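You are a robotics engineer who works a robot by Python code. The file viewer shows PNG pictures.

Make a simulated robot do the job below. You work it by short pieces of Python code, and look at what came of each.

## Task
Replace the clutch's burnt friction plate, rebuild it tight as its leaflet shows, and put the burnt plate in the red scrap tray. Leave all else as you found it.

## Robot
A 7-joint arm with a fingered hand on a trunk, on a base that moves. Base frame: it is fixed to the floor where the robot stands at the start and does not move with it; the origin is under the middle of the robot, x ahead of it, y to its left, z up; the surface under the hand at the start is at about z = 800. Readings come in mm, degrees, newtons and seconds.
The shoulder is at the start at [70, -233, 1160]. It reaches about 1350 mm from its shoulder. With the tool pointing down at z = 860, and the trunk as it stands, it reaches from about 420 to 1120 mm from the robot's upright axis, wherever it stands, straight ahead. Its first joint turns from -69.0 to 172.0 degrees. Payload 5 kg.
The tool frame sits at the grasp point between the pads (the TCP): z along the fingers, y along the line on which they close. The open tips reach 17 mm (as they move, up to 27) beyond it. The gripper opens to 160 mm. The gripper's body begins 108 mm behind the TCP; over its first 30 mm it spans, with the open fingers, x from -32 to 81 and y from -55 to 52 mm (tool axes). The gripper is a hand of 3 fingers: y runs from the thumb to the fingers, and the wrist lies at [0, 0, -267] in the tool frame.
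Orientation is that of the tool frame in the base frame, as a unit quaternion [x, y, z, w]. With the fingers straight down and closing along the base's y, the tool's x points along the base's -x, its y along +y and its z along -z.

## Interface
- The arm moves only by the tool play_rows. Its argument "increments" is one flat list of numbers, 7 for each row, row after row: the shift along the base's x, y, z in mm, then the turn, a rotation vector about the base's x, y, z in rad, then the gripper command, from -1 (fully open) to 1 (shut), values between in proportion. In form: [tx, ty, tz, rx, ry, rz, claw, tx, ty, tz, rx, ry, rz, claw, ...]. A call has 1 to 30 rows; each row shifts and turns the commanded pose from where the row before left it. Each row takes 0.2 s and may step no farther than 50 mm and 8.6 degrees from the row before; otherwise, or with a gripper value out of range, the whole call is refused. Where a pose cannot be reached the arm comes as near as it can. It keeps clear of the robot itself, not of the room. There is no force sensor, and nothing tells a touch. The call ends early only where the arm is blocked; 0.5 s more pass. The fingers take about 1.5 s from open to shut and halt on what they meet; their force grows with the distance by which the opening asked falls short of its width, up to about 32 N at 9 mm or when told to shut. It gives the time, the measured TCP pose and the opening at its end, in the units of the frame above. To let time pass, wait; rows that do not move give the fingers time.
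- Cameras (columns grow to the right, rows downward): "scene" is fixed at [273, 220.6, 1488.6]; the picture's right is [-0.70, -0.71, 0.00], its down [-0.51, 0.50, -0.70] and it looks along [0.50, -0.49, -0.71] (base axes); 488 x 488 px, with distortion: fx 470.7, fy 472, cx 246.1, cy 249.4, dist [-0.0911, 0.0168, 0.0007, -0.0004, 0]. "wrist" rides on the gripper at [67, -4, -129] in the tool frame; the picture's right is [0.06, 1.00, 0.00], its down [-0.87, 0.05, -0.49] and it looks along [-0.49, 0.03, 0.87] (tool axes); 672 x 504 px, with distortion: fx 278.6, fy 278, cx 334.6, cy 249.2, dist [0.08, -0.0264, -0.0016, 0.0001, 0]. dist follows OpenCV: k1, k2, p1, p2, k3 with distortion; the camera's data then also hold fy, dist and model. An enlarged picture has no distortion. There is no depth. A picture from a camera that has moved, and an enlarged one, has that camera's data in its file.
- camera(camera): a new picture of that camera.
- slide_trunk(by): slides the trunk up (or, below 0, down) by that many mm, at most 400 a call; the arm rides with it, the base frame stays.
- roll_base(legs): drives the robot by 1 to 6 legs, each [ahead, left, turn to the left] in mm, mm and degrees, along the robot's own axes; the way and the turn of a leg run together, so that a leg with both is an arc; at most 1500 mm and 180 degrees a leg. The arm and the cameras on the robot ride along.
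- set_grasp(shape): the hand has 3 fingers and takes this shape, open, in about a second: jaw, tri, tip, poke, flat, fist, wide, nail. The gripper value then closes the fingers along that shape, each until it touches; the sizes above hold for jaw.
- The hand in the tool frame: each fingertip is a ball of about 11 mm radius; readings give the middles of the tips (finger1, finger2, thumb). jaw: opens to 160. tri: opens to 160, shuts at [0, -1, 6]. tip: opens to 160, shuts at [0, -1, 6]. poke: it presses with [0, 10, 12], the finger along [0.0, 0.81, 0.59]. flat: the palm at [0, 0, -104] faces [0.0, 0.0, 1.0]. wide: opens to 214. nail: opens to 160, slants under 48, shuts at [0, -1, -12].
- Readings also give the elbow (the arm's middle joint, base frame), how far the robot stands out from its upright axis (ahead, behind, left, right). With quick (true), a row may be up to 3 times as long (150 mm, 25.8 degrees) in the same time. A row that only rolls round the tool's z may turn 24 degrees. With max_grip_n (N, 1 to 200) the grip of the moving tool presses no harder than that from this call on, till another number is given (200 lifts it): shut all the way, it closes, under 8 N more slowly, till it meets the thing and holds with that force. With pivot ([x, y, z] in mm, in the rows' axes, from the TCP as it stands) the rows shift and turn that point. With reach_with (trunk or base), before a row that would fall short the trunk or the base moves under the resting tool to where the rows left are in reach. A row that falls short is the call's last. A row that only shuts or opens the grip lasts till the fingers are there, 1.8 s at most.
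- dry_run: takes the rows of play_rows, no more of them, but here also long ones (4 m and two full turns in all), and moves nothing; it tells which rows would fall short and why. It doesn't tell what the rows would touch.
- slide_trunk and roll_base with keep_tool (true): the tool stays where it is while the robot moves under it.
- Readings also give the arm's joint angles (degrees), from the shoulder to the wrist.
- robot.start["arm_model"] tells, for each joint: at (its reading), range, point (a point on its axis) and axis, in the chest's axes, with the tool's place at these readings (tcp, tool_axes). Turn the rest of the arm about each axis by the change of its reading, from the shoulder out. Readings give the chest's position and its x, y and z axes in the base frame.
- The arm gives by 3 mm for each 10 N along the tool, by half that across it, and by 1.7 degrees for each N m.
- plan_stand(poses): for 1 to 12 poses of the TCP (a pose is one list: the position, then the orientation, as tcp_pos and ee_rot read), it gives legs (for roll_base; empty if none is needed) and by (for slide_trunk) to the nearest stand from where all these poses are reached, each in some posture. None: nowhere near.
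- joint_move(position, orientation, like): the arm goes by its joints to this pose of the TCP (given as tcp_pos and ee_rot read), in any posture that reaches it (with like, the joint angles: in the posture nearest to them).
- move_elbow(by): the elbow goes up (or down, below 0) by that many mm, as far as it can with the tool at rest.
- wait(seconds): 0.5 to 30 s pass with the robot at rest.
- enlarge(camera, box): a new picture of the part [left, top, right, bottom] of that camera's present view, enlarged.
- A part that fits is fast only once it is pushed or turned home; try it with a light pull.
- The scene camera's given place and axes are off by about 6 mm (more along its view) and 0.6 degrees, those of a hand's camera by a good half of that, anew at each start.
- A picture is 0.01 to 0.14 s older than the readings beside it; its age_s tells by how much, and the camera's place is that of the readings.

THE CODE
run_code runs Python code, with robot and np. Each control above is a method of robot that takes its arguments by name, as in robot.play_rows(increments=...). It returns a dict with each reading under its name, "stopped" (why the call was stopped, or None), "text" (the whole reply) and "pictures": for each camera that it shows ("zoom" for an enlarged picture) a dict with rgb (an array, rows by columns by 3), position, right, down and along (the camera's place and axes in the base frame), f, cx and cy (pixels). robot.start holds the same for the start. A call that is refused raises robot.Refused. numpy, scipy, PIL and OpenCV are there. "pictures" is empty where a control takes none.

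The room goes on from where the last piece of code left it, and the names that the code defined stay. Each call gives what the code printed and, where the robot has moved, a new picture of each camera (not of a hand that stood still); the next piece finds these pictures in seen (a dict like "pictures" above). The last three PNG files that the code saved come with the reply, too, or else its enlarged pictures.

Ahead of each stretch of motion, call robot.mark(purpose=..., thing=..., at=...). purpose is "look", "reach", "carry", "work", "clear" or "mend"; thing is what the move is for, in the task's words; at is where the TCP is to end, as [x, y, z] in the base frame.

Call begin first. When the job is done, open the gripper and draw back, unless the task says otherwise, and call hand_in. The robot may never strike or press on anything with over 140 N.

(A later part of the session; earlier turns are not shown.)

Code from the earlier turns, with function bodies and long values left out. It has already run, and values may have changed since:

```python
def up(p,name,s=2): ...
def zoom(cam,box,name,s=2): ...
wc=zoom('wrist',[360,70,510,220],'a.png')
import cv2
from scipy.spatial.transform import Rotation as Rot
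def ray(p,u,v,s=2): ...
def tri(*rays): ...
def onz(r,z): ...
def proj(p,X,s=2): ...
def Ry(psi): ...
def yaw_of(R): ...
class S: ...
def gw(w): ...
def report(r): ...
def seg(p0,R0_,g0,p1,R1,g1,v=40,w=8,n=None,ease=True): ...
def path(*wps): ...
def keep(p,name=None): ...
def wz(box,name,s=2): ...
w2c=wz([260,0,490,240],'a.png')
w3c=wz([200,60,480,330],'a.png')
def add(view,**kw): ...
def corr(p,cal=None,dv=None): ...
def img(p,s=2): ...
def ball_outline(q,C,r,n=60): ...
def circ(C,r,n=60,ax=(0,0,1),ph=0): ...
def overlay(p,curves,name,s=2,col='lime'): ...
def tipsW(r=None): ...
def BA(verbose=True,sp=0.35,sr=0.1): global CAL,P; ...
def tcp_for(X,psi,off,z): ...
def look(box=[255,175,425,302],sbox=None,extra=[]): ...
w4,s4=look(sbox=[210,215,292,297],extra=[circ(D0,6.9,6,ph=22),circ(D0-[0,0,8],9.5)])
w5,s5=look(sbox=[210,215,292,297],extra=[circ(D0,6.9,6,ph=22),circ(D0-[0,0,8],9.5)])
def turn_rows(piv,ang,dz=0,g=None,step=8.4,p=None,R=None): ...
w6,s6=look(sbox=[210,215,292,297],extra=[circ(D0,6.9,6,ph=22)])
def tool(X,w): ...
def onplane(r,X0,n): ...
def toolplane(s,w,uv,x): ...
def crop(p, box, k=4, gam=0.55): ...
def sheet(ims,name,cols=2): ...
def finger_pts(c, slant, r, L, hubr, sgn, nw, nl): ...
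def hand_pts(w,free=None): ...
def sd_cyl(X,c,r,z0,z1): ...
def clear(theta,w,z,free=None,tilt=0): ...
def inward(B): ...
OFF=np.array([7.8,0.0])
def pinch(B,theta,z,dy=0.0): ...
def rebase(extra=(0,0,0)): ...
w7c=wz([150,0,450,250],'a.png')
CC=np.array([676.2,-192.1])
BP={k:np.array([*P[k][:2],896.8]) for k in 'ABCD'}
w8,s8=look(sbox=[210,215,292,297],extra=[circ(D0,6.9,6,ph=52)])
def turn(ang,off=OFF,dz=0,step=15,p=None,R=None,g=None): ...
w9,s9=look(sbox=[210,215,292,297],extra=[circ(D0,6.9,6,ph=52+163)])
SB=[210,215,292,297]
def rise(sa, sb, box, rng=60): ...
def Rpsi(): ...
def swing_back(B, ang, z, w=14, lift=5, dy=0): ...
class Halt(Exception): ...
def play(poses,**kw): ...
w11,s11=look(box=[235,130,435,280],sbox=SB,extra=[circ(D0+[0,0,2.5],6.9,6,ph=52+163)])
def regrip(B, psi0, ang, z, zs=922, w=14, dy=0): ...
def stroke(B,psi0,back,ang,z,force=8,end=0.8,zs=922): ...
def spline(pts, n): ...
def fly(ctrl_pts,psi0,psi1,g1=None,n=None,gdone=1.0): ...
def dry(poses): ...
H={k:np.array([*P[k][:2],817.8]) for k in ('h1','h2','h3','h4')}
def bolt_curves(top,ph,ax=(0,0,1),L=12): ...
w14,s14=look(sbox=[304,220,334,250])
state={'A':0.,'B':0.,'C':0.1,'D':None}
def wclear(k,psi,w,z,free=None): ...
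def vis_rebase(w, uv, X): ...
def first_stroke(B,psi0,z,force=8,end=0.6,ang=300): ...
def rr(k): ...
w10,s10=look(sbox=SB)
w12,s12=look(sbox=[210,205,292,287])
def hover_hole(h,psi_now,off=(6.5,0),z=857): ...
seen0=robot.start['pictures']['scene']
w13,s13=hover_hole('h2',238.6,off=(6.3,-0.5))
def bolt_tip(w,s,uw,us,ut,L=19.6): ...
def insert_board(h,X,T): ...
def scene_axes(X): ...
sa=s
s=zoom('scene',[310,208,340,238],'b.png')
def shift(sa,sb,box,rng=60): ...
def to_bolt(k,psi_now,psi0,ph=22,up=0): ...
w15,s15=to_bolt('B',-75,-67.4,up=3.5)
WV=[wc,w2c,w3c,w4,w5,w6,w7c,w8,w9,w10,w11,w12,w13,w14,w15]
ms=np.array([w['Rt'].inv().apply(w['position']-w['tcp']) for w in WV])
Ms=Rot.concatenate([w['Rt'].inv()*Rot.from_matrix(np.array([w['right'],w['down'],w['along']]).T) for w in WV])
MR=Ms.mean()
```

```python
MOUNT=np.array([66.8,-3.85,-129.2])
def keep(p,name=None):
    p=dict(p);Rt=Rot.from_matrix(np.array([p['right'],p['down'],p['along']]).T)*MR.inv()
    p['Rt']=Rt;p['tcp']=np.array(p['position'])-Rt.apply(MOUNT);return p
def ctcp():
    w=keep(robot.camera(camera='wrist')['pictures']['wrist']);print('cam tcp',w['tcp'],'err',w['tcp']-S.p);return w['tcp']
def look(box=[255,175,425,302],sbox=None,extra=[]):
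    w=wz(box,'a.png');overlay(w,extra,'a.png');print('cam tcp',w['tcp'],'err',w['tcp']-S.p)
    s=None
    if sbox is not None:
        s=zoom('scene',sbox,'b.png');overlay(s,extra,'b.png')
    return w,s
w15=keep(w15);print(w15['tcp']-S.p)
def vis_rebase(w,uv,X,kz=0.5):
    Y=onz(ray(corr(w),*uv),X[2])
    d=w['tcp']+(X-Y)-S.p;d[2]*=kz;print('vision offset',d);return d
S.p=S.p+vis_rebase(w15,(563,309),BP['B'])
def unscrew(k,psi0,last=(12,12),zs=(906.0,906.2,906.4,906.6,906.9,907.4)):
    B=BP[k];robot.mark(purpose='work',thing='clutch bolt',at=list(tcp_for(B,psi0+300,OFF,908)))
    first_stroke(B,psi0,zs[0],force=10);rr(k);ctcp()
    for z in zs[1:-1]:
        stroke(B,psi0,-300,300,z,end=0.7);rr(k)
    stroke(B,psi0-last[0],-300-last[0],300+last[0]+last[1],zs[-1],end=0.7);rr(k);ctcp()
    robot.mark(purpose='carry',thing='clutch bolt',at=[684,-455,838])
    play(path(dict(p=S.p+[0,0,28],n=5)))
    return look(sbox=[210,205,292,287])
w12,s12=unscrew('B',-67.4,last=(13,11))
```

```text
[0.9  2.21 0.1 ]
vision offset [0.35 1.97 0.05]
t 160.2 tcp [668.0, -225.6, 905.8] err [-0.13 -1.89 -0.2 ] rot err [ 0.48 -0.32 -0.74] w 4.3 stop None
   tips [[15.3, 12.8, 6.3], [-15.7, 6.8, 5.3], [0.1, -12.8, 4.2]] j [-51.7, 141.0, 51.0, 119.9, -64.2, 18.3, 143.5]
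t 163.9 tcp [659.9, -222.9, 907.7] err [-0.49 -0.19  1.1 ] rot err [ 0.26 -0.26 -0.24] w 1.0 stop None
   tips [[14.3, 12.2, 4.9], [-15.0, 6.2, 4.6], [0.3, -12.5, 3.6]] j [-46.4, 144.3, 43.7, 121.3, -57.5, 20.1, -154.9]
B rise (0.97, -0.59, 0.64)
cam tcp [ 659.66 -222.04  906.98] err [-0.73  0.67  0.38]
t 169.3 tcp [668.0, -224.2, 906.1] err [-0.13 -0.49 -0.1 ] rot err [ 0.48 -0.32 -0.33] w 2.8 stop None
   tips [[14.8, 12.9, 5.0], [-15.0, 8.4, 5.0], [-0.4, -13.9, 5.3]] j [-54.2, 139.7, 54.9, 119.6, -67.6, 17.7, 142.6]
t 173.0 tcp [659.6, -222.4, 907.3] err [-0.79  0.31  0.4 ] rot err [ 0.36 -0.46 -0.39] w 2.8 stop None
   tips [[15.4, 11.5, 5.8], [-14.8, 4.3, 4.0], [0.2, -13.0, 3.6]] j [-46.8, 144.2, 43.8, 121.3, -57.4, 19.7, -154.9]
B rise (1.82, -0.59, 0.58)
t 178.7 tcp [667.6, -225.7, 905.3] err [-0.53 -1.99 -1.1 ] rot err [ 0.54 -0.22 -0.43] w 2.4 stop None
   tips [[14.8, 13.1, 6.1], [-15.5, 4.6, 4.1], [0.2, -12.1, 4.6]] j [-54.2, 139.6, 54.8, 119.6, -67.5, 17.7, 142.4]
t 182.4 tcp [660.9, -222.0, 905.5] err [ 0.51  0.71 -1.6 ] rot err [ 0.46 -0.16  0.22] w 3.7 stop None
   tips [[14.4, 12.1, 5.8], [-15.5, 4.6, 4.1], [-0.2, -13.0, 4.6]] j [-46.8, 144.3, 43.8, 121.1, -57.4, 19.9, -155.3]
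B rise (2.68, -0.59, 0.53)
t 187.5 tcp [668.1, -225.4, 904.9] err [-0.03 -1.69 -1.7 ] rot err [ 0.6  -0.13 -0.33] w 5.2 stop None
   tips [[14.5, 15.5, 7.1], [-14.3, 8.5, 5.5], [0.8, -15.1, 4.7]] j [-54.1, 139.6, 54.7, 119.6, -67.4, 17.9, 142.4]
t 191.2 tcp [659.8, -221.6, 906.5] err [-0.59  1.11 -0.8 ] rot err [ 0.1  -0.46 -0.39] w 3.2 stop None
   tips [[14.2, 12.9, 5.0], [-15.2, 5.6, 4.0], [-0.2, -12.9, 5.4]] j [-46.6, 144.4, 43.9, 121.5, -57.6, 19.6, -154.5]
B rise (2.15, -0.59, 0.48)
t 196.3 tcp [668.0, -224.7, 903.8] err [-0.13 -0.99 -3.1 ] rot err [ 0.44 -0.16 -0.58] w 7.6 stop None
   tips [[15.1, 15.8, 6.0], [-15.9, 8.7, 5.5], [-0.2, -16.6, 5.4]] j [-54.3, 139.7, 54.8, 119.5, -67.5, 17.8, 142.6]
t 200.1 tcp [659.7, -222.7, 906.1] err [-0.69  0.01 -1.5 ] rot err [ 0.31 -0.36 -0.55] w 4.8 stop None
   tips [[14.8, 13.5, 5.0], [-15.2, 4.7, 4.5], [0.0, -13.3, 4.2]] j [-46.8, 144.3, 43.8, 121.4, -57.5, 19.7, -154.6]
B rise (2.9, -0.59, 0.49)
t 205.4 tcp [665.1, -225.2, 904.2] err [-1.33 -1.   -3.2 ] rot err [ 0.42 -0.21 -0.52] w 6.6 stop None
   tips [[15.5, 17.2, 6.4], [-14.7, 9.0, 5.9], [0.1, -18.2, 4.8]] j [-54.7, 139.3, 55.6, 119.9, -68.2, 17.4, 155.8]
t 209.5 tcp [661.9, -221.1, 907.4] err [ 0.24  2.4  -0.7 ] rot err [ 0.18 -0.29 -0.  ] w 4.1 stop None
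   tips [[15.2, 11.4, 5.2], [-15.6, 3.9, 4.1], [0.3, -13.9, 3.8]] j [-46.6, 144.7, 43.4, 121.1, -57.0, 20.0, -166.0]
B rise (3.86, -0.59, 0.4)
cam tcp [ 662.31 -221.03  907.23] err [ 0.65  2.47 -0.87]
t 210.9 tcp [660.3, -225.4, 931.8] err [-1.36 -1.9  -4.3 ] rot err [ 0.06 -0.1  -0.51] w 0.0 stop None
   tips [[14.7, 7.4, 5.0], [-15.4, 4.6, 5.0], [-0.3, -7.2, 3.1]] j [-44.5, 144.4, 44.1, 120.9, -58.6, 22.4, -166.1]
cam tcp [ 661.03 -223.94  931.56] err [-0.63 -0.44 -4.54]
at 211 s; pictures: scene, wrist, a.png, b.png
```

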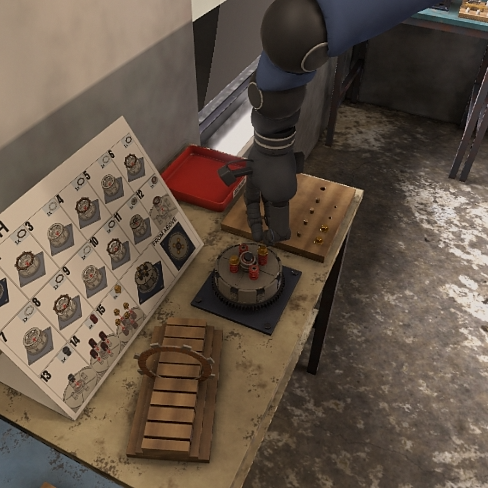

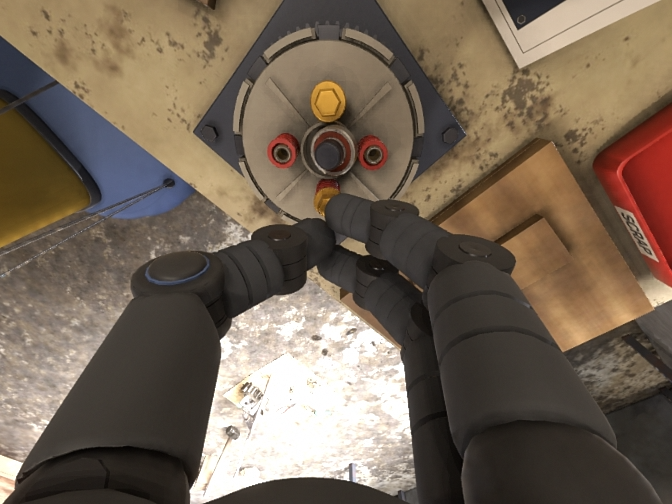

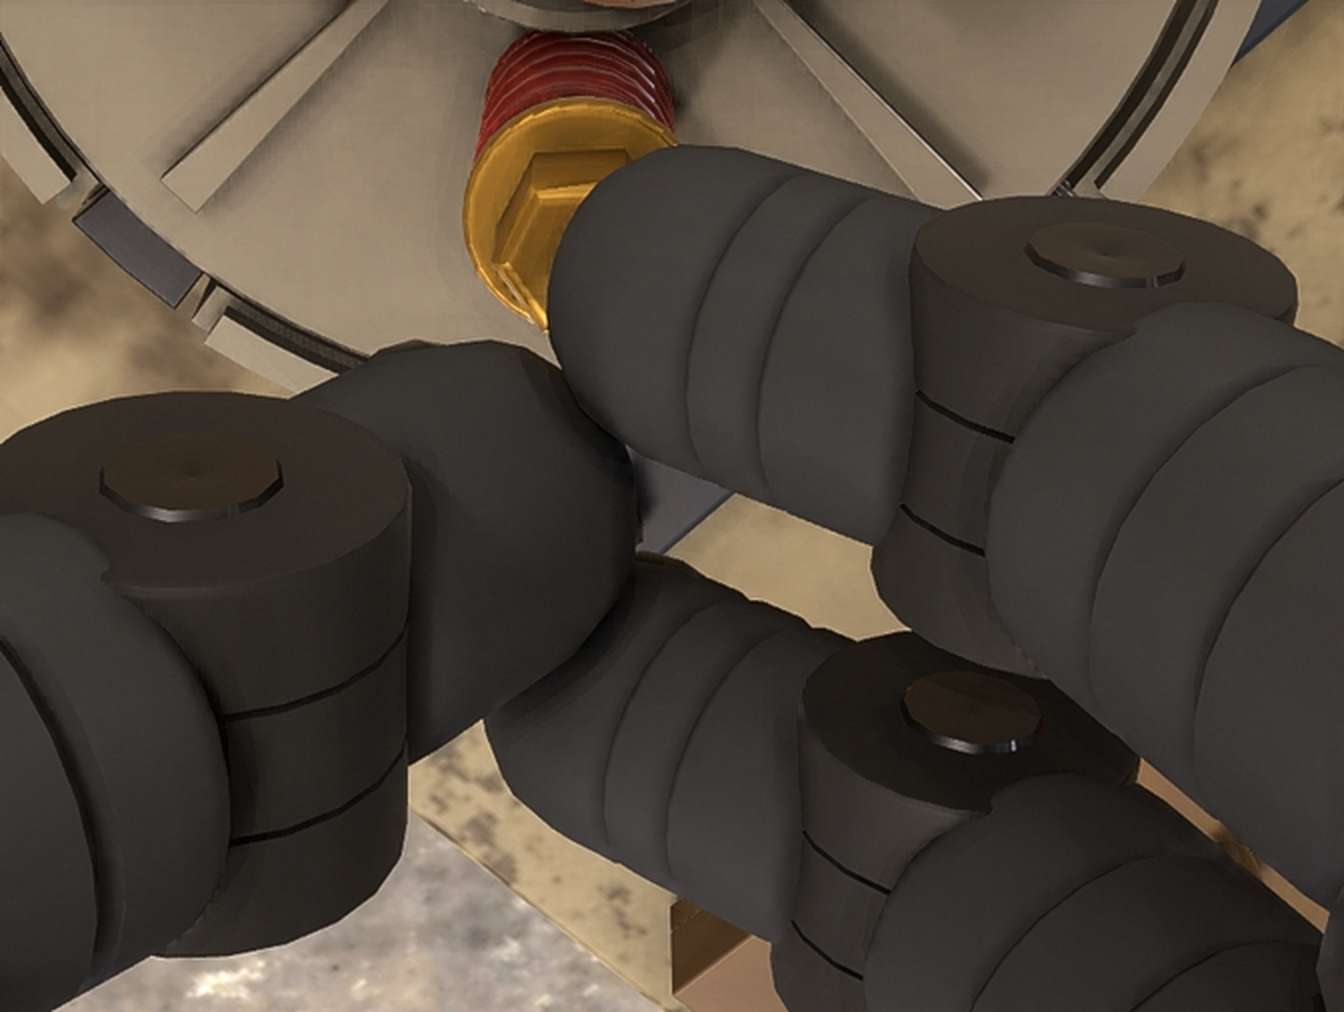

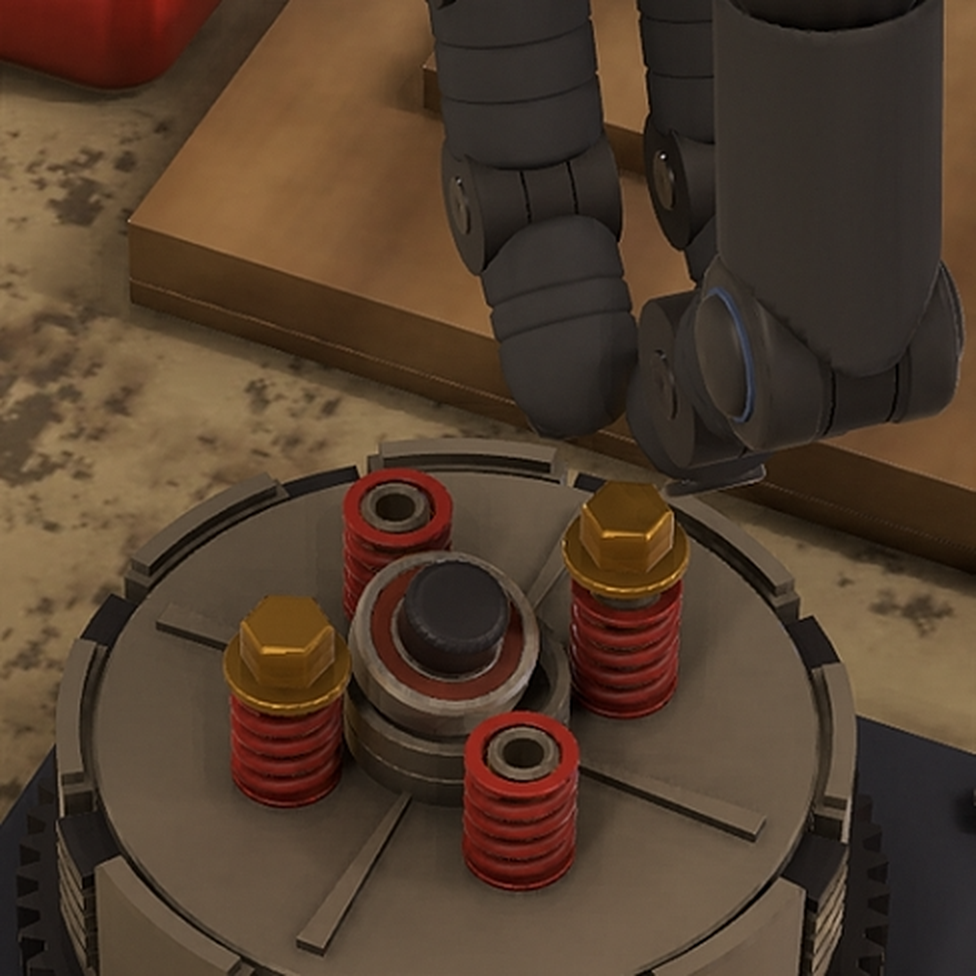

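```python
print(S.last['text'])
w16=wz([260,90,400,195],'a.png')
s16=zoom('scene',[228,240,272,284],'b.png')
overlay(w16,[circ([*CC,877],16),circ([*CC,888],7.9)],'a.png');overlay(s16,[circ([*CC,877],16),circ([*CC,888],7.9)],'b.png')
s=rr('B')
```

```text
time_s: 210.9
tcp_pos: [660.3, -225.4, 931.8]
ee_rot: [0.852, 0.523, 0.001, 0.0]
width: 0.0
shape: tip
fingertips: [[14.7, 7.4, 5.0], [-15.4, 4.6, 5.0], [-0.3, -7.2, 3.1]]
joint angles: [-44.5, 144.4, 44.1, 120.9, -58.6, 22.4, -166.1]
elbow: [419.8, -537.8, 1478.3]
joints allow a turn about the tool's z of: [340.0, 0.0]
trunk travel left (down, up): [-551.0, 389.0]
robot x, y, heading: [-2.2, 3.7, 0.2]
stands out: [729.0, 280.0, 280.0, 642.0]
chest position: [4.6, -4.2, 1158.7]
chest axes: [[1.0, 0.0025, -0.004], [-0.0025, 1.0, 0.0038], [0.004, -0.0038, 1.0]]
B rise (5.47, -0.22, 0.94)
at 211 s; pictures: a.png, b.png
```

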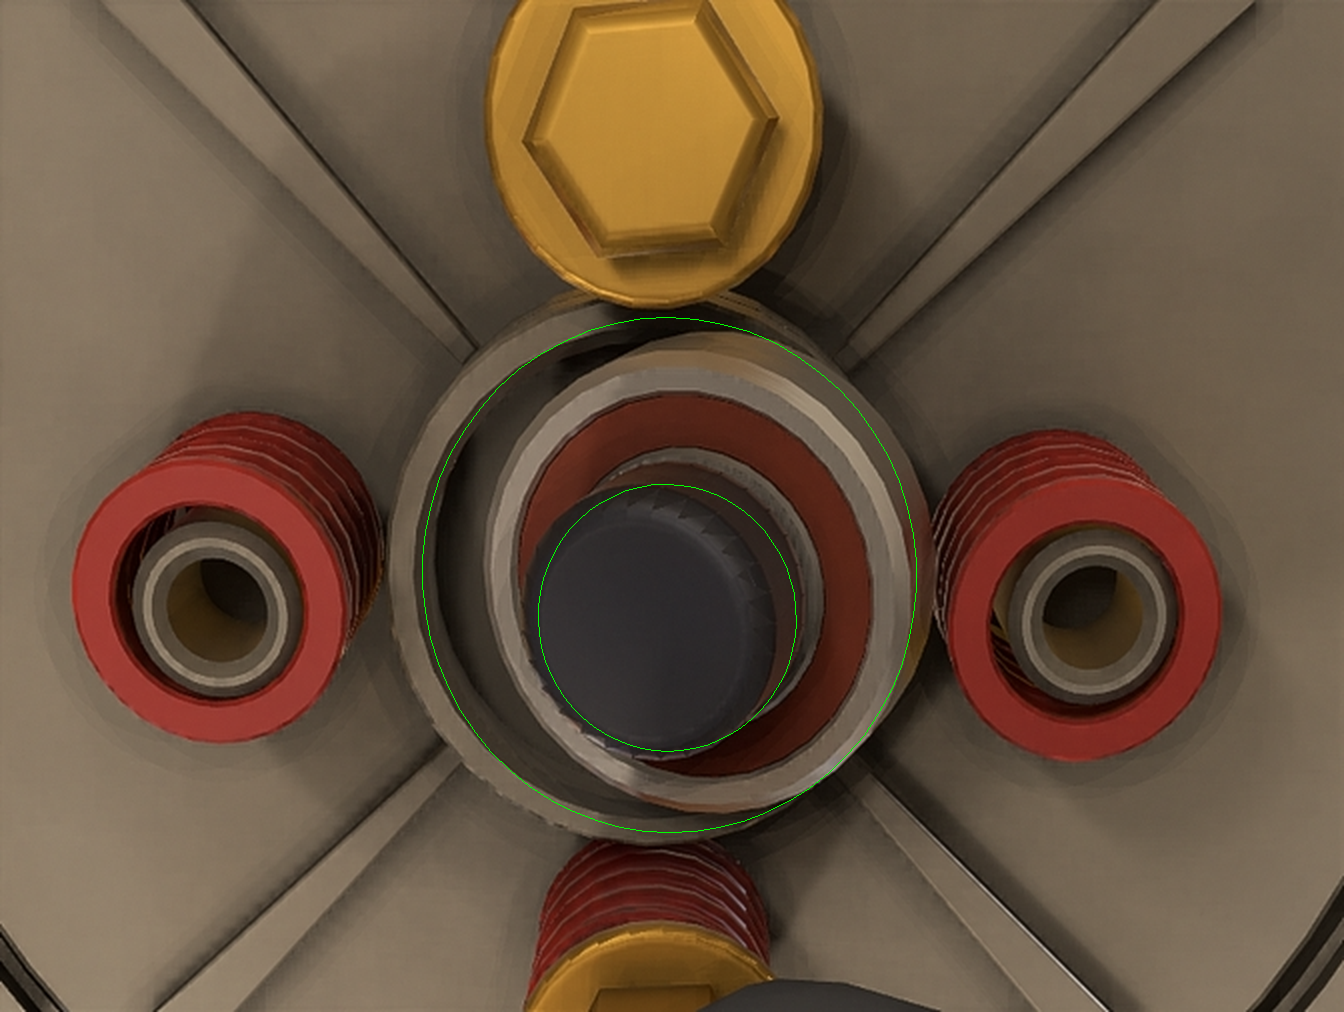

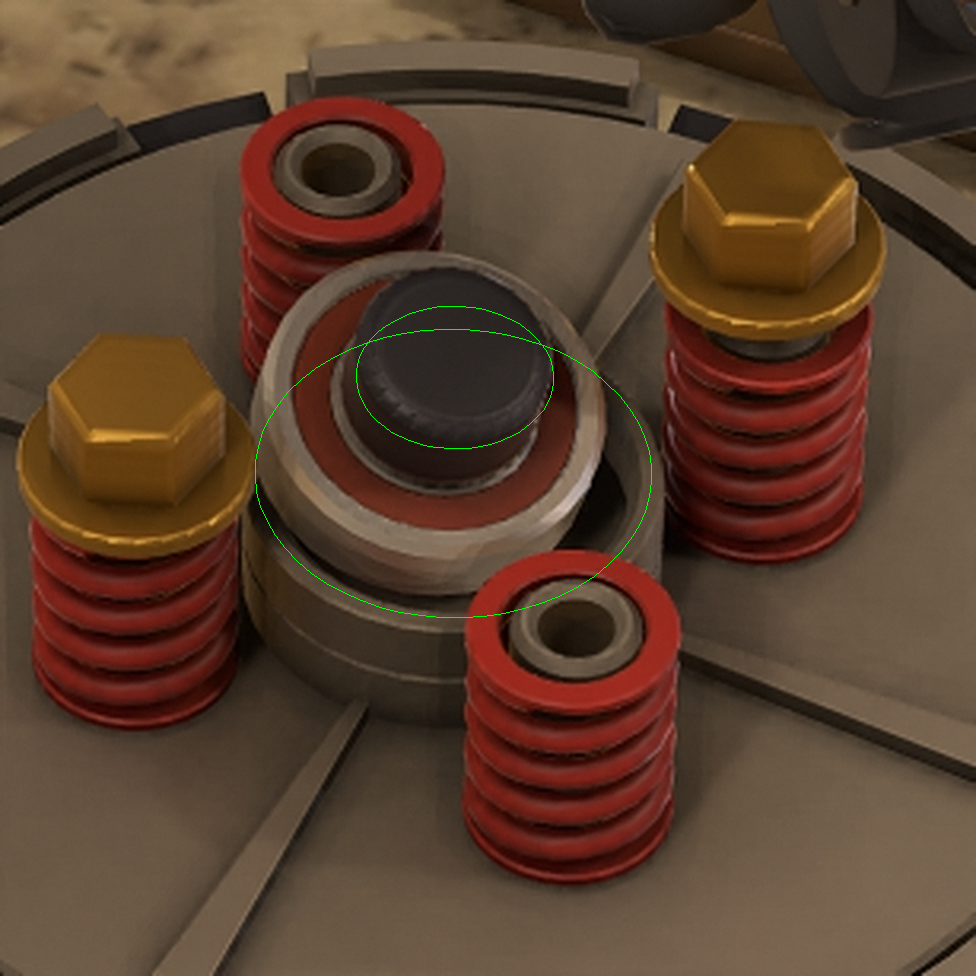

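```python
r=robot.wait(seconds=1.0);S.last=r;report(r);ctcp();print(r['text'])
```

```text
t 211.9 tcp [660.2, -225.5, 931.6] err [-1.46 -2.   -4.5 ] rot err [ 0.06 -0.1  -0.51] w 0.0 stop None
   tips [[15.5, 7.7, 4.4], [-15.4, 4.6, 5.0], [-0.3, -7.2, 3.1]] j [-44.5, 144.4, 44.1, 120.9, -58.6, 22.4, -166.1]
cam tcp [ 660.89 -224.06  931.48] err [-0.77 -0.56 -4.62]
time_s: 211.9
tcp_pos: [660.2, -225.5, 931.6]
ee_rot: [0.852, 0.523, 0.001, 0.0]
width: 0.0
shape: tip
fingertips: [[15.5, 7.7, 4.4], [-15.4, 4.6, 5.0], [-0.3, -7.2, 3.1]]
joint angles: [-44.5, 144.4, 44.1, 120.9, -58.6, 22.4, -166.1]
elbow: [419.8, -537.8, 1478.3]
trunk travel left (down, up): [-551.0, 389.0]
robot x, y, heading: [-2.2, 3.8, 0.2]
stands out: [729.0, 280.0, 280.0, 642.0]
chest position: [4.5, -4.2, 1158.7]
chest axes: [[1.0, 0.0025, -0.004], [-0.0025, 1.0, 0.0039], [0.004, -0.0039, 1.0]]
at 212 s; pictures: scene, wrist
```

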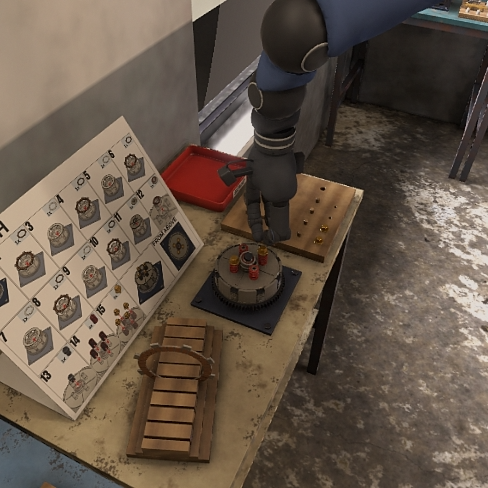

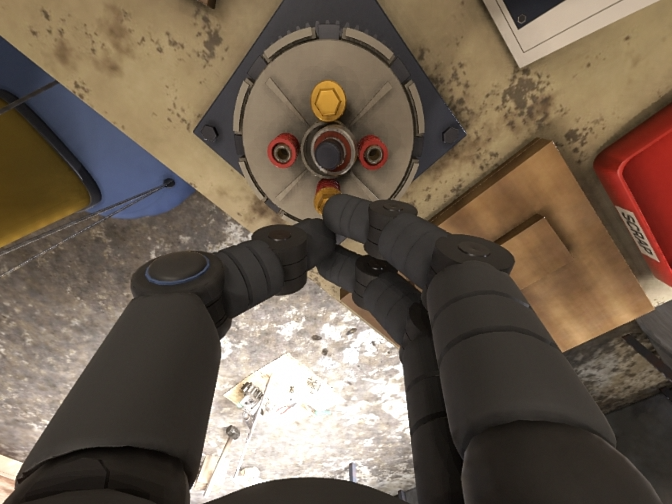

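```python
def sync(k=1.0):
    t=ctcp();S.p=S.p+k*(t-S.p);return t
sync()
robot.mark(purpose='mend',thing='clutch bolt',at=list(tcp_for(BP['B'],243,OFF,909)))
pt=tcp_for(BP['B'],196.6,OFF,923)
play(fly([pt],243.6,196.6,gw(14),n=5),quick=True)
w17,_=look(extra=[circ(BP['B']+[0,0,5.3],6.9,6,ph=196.6-30.6)])
```

```text
cam tcp [ 660.89 -224.06  931.48] err [-0.77 -0.56 -4.62]
t 213.2 tcp [659.0, -218.4, 922.4] err [ 1.34  0.34 -0.6 ] rot err [-0.23 -0.03 -0.62] w 12.8 stop None
   tips [[15.4, 17.1, 7.6], [-15.4, 17.5, 7.5], [0.1, -18.6, 5.3]] j [-47.5, 143.5, 47.6, 121.0, -61.5, 20.9, -118.5]
cam tcp [ 658.98 -218.1   922.15] err [ 1.32  0.65 -0.85]
at 213 s; pictures: scene, wrist, a.png
```

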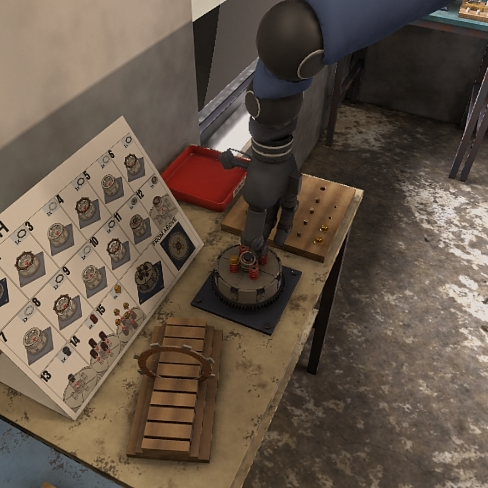

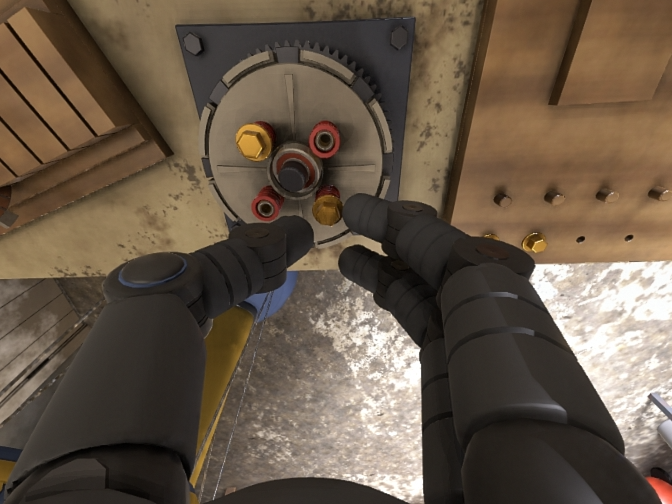

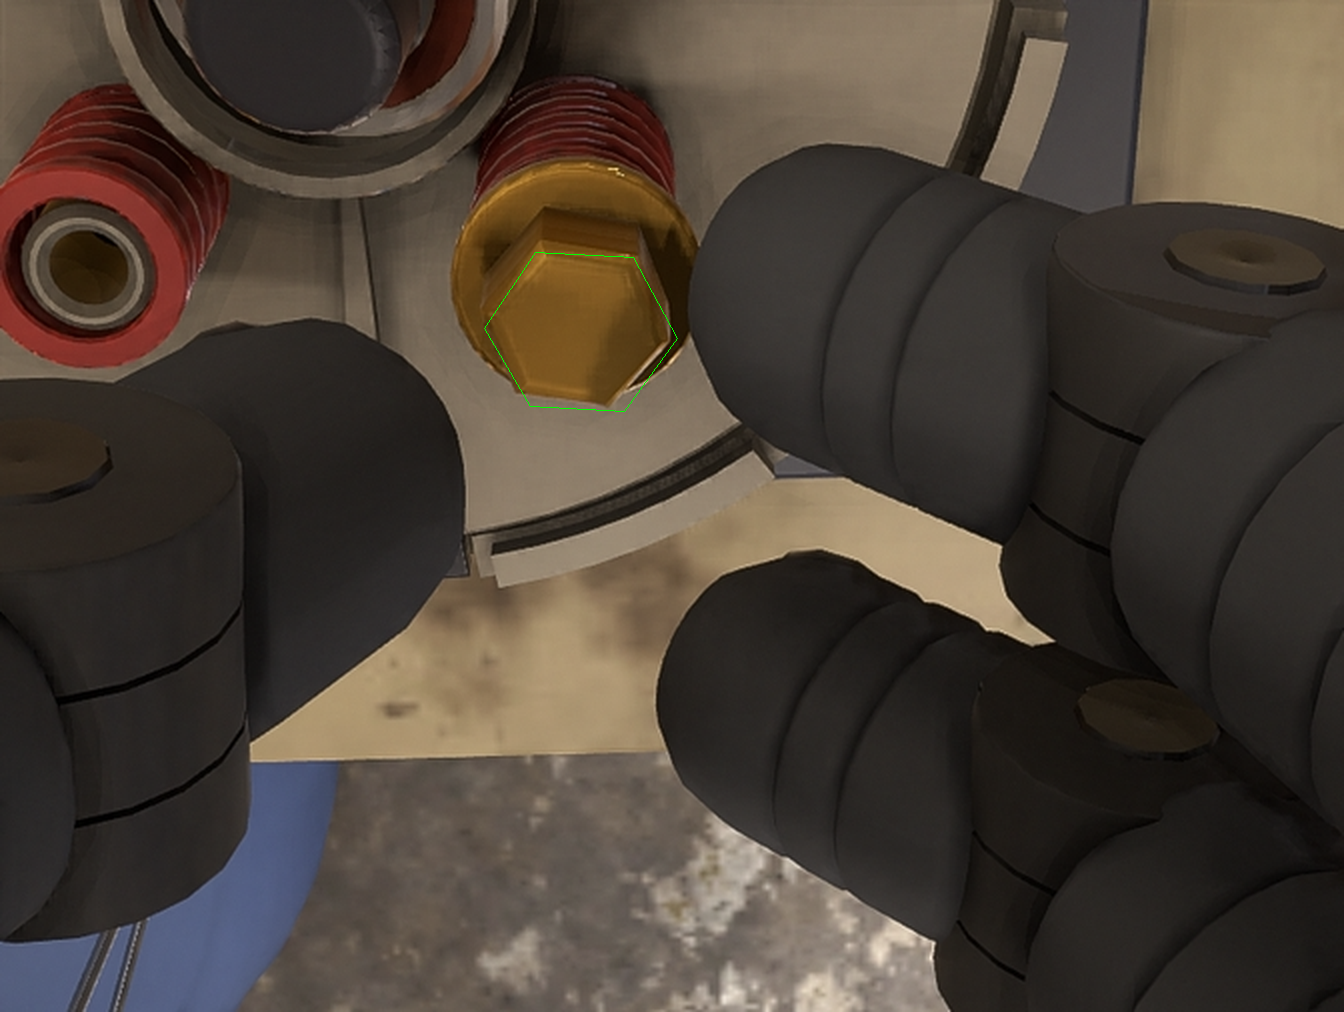

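```python
S.p=S.p+vis_rebase(w17,(576,320),BP['B']+[0,0,5.3],kz=1)
first_stroke(BP['B'],193.6,909.2,force=10,end=0.3,ang=48)
ctcp()
robot.mark(purpose='carry',thing='clutch bolt',at=[684,-455,838])
play(path(dict(p=S.p+[0,0,28],n=6)))
w12,s12=look(sbox=[210,205,292,287])
```

```text
vision offset [ 0.47 -0.04 -0.85]
t 215.1 tcp [658.5, -218.8, 910.3] err [ 0.95 -0.45  1.1 ] rot err [-0.21 -0.14 -0.74] w 2.6 stop None
   tips [[14.0, 12.0, 7.7], [-14.6, 7.6, 5.3], [0.3, -13.8, 4.8]] j [-48.4, 143.5, 47.2, 121.3, -60.9, 19.6, -115.3]
t 216.3 tcp [661.2, -222.9, 909.5] err [-0.22  0.47  0.  ] rot err [ 0.27 -0.24 -0.52] w 2.6 stop None
   tips [[14.0, 12.0, 7.7], [-15.1, 4.5, 2.3], [-0.1, -13.0, 4.5]] j [-46.4, 144.3, 43.9, 121.0, -57.8, 20.4, -163.7]
cam tcp [ 661.65 -223.52  910.22] err [ 0.22 -0.15  0.72]
t 217.9 tcp [662.3, -223.2, 936.7] err [ 0.88  0.17 -0.8 ] rot err [ 0.12 -0.2  -0.93] w 0.0 stop None
   tips [[14.7, 6.4, 4.7], [-14.9, 6.0, 5.4], [0.0, -6.9, 2.9]] j [-44.0, 144.5, 44.2, 120.8, -58.6, 23.0, -163.6]
cam tcp [ 663.21 -221.51  939.35] err [1.79 1.87 1.85]
at 219 s; pictures: scene, wrist, a.png, b.png
```

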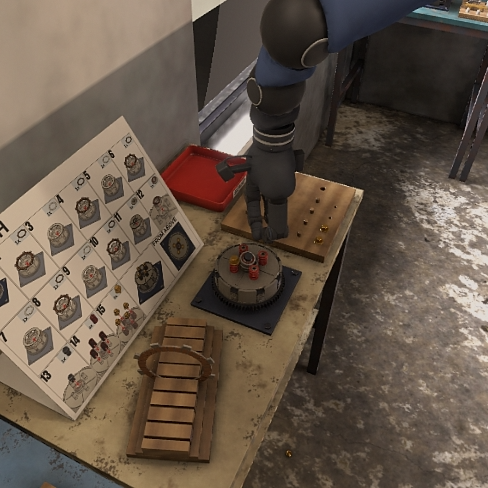

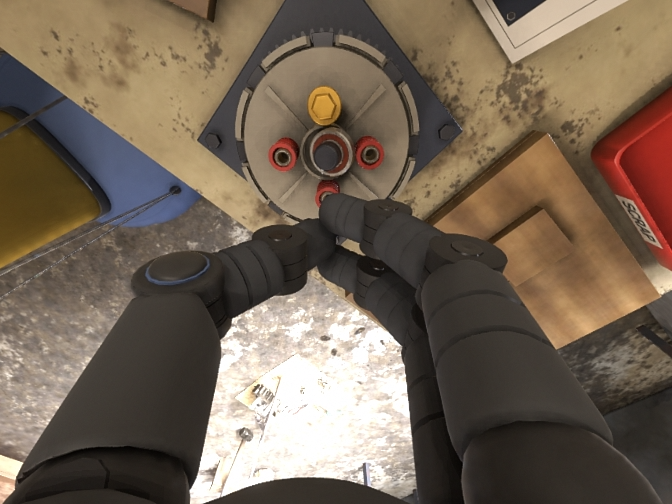

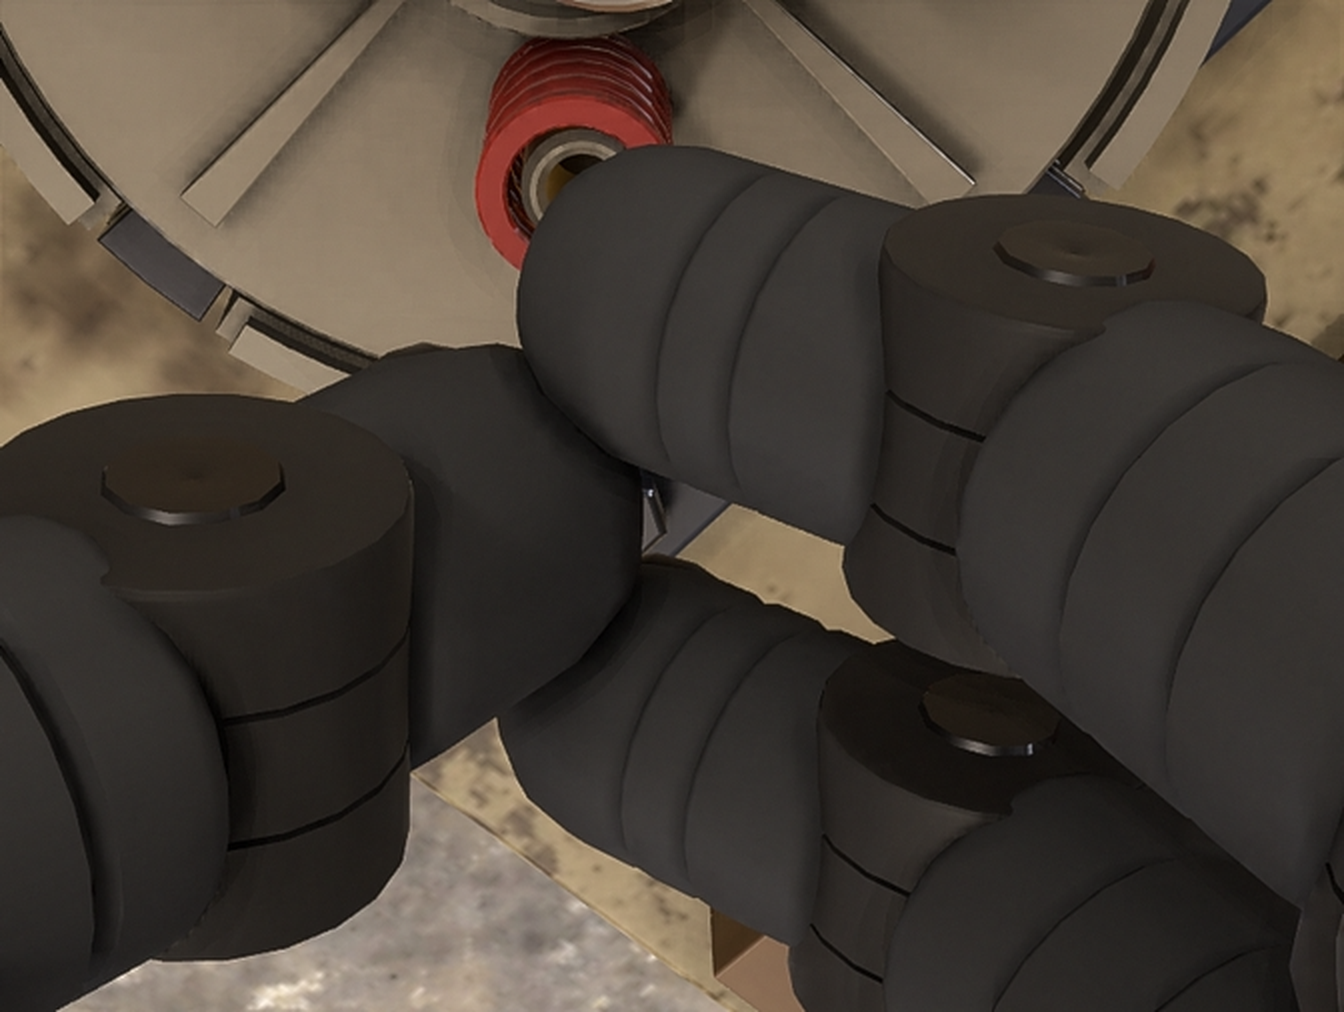

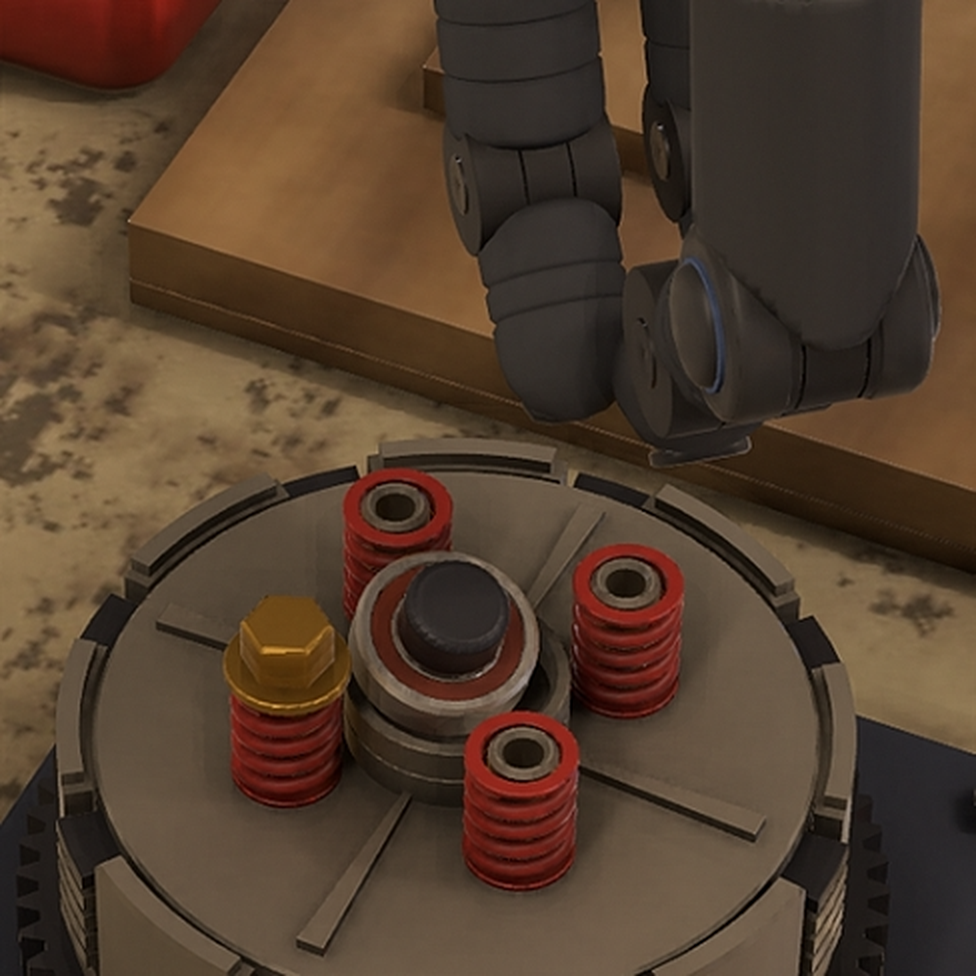

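```python
sf=zoom('scene',[269,433,309,473],'a.png')
sf2=zoom('scene',[200,330,358,488],'b.png')
for z in (0,8): print(onz(ray(corr(seen0),289,453,1),z))
print(corr(seen['scene'])['position'],seen['scene']['position'])
```

```text
[ 577.47 -287.76    0.  ]
[ 575.82 -285.04    8.  ]
[ 270.32  218.66 1489.33] [ 273.   220.6 1488.6]
at 219 s; pictures: a.png, b.png
```

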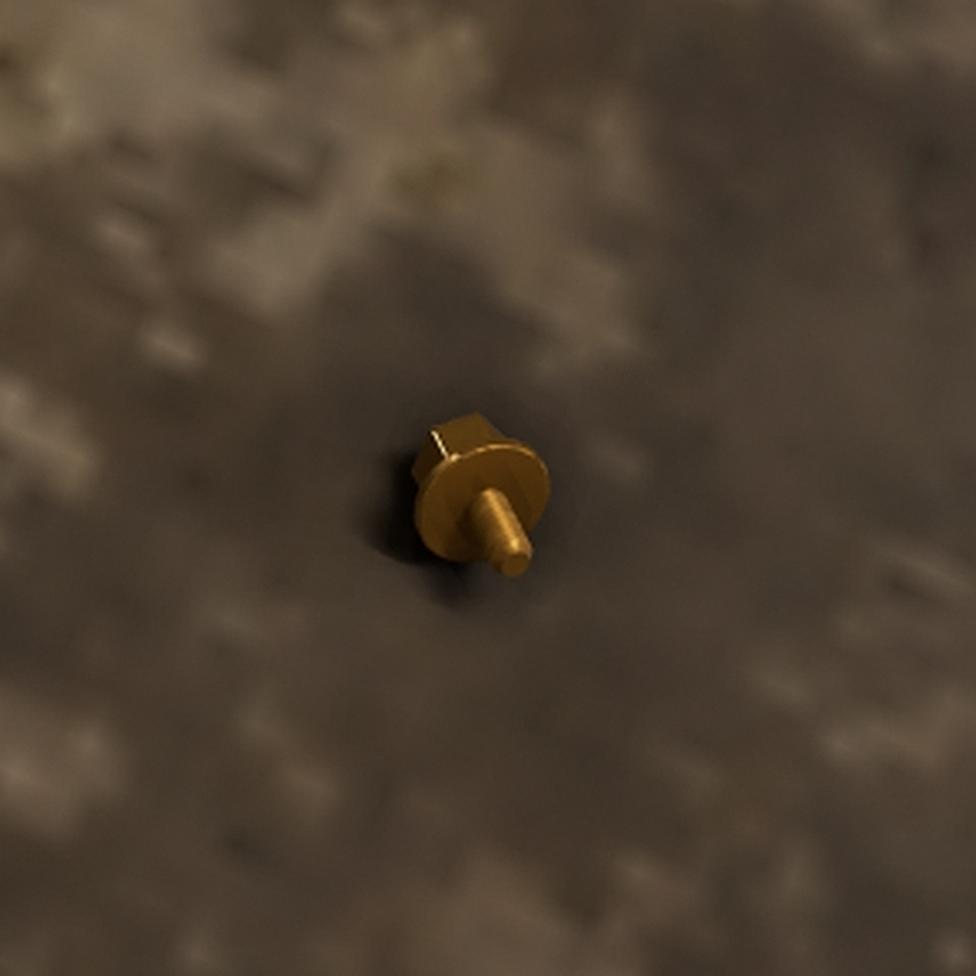

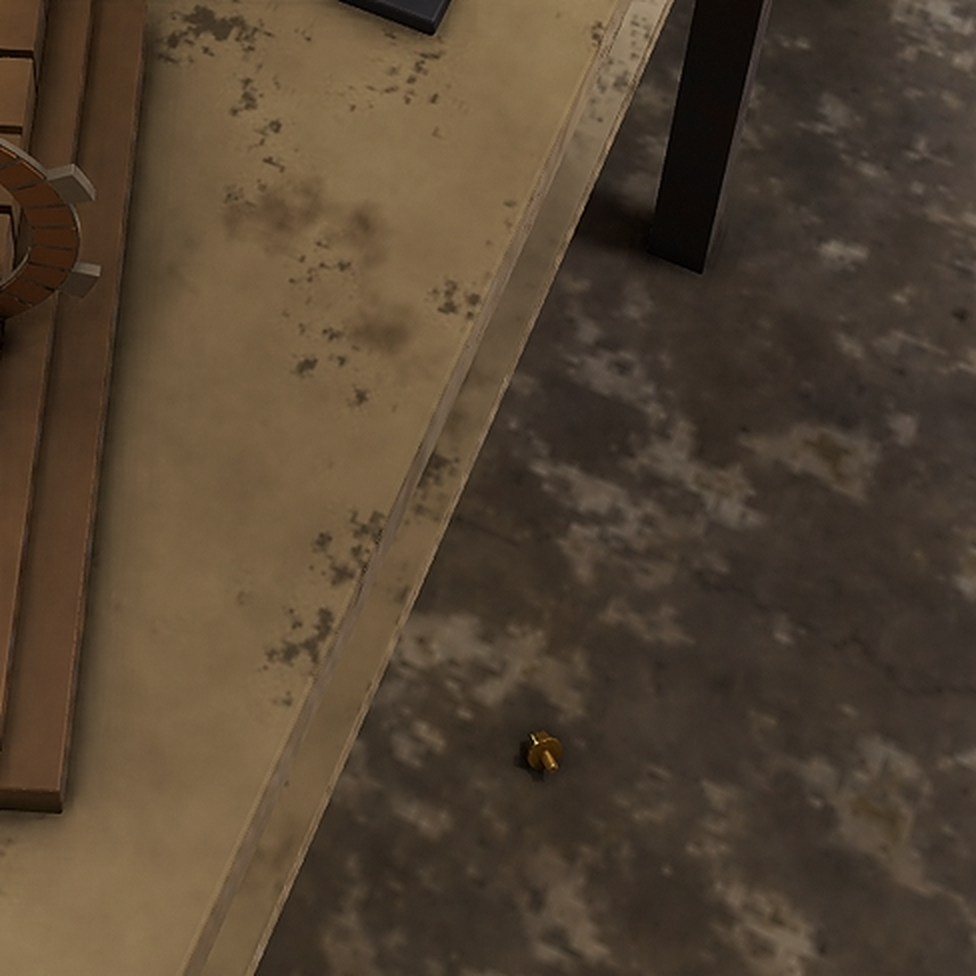

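```python
state['B']=None
q=corr(sf)
F=onz(ray(q,483,502),8.8);Tp=onz(ray(q,513,563),12.8);print(F,Tp,Tp-F,np.linalg.norm(Tp-F),np.degrees(np.arctan2(*(Tp-F)[1::-1])))
for ps in (-60,0,60,120):
    print(ps,robot.plan_stand(poses=[[576,-285,15]+list(map(float,Ry(ps).as_quat())),[500,-330,200]+list(map(float,Ry(ps).as_quat()))])['text'])
print(robot.start['arm_model'])
```

```text
[ 574.4  -282.74    8.8 ] [ 565.5 -278.3   12.8] [-8.9   4.44  4.  ] 10.71865140112122 153.4929339986538
-60 legs: []
by: -200.0
0 legs: []
by: -200.0
60 legs: []
by: -200.0
120 legs: []
by: -200.0
{'at': [-26.86, 146.79, 31.28, 112.09, -58.39, 39.71, 63.28], 'range': [[-66.0, 170.0], [-23.0, 147.0], [-147.0, 147.0], [2.0, 144.0], [-84.0, 84.0], [-115.0, 115.0], [-172.0, 172.0]], 'point': [[65.9, -140.6, 1.3], [65.9, -228.5, 1.7], [129.1, -320.3, 128.1], [310.2, -518.1, 417.9], [626.5, -273.6, 271.1], [680.7, -301.2, 199.2], [681.0, -301.6, 144.2]], 'axis': [[0.0, -1.0, 0.004], [-0.8937, 0.0018, 0.4486], [0.3754, -0.5447, 0.7499], [-0.254, 0.7177, 0.6484], [0.683, -0.3416, 0.6456], [0.4502, 0.8929, -0.0038], [0.0062, -0.0074, -1.0]], 'slides': [False, False, False, False, False, False, False], 'tcp': [682.4, -303.2, -67.5], 'tool_axes': [[-1.0, 0.0005, -0.0062], [0.0006, 1.0, -0.0074], [0.0062, -0.0074, -1.0]]}
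at 219 s; pictures: scene, wrist
```

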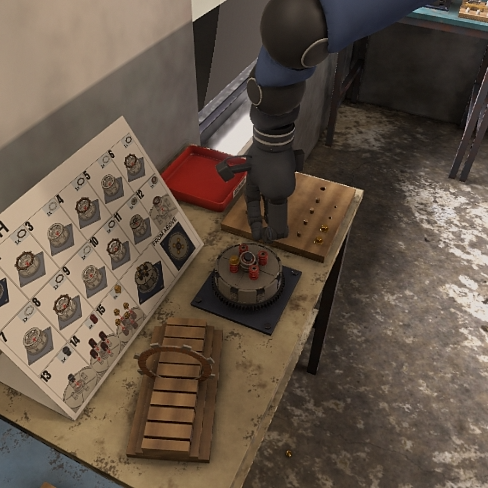

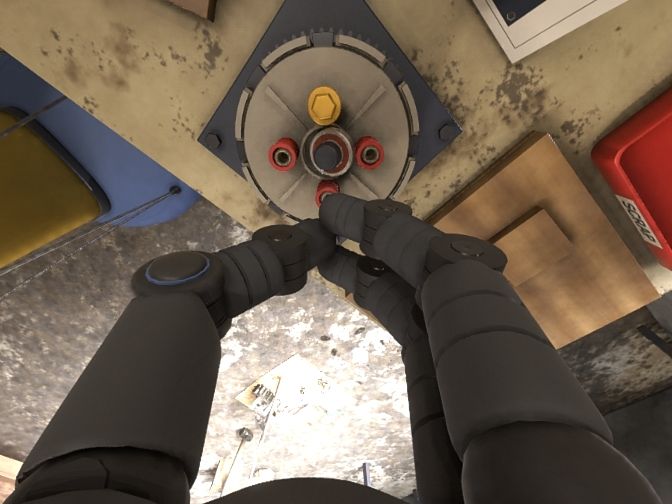

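```python
robot.mark(purpose='mend',thing='fallen clutch bolt',at=[574,-283,5])
r=robot.set_grasp(shape='nail');S.last=r;S.g=-1.0
sync()
rows=fly([S.p+[-60,-40,50],[450,-420,980]],241.6,-60,gw(29))
dry(rows)
r=play(rows,quick=True);print(r['text'])
u,v=proj(corr(seen0),S.p,1)[0];print(u,v)
sn=zoom('scene',[int(u)-45,int(v)-55,min(488,int(u)+40),int(v)+30],'b.png')
wn=wz([235,165,445,322],'a.png')
```

```text
cam tcp [ 663.18 -221.51  939.35] err [1.76 1.86 1.85]
every row is in reach
fingertips at the last pose, as now bent (base frame): [[516.0, -366.0, 971.0], [533.0, -392.0, 971.0], [373.0, -464.0, 971.0]]
t 224.4 tcp [449.9, -422.8, 979.6] err [-0.1 -2.8 -0.4] rot err [ 0.6  -0.34 -0.67] w 31.3 stop None
   tips [[15.1, 24.8, -12.5], [-15.6, 25.4, -11.8], [-0.3, -27.2, -14.7]] j [-14.5, 112.6, 30.5, 141.5, -80.4, 24.5, 123.3]
time_s: 224.4
tcp_pos: [449.9, -422.8, 979.6]
ee_rot: [0.505, 0.863, 0.006, 0.0]
width: 31.3
shape: nail
fingertips: [[15.1, 24.8, -12.5], [-15.6, 25.4, -11.8], [-0.3, -27.2, -14.7]]
joint angles: [-14.5, 112.6, 30.5, 141.5, -80.4, 24.5, 123.3]
elbow: [161.7, -744.2, 1380.9]
joints allow a turn about the tool's z of: [50.0, -290.0]
trunk travel left (down, up): [-551.0, 389.0]
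robot x, y, heading: [-2.2, 3.8, 0.2]
stands out: [539.0, 280.0, 280.0, 847.0]
chest position: [2.4, -4.7, 1162.8]
chest axes: [[1.0, 0.0025, -0.0022], [-0.0024, 1.0, 0.0053], [0.0022, -0.0053, 1.0]]
442.3538761983041 219.99916704649453
at 224 s; pictures: scene, wrist, b.png, a.png
```

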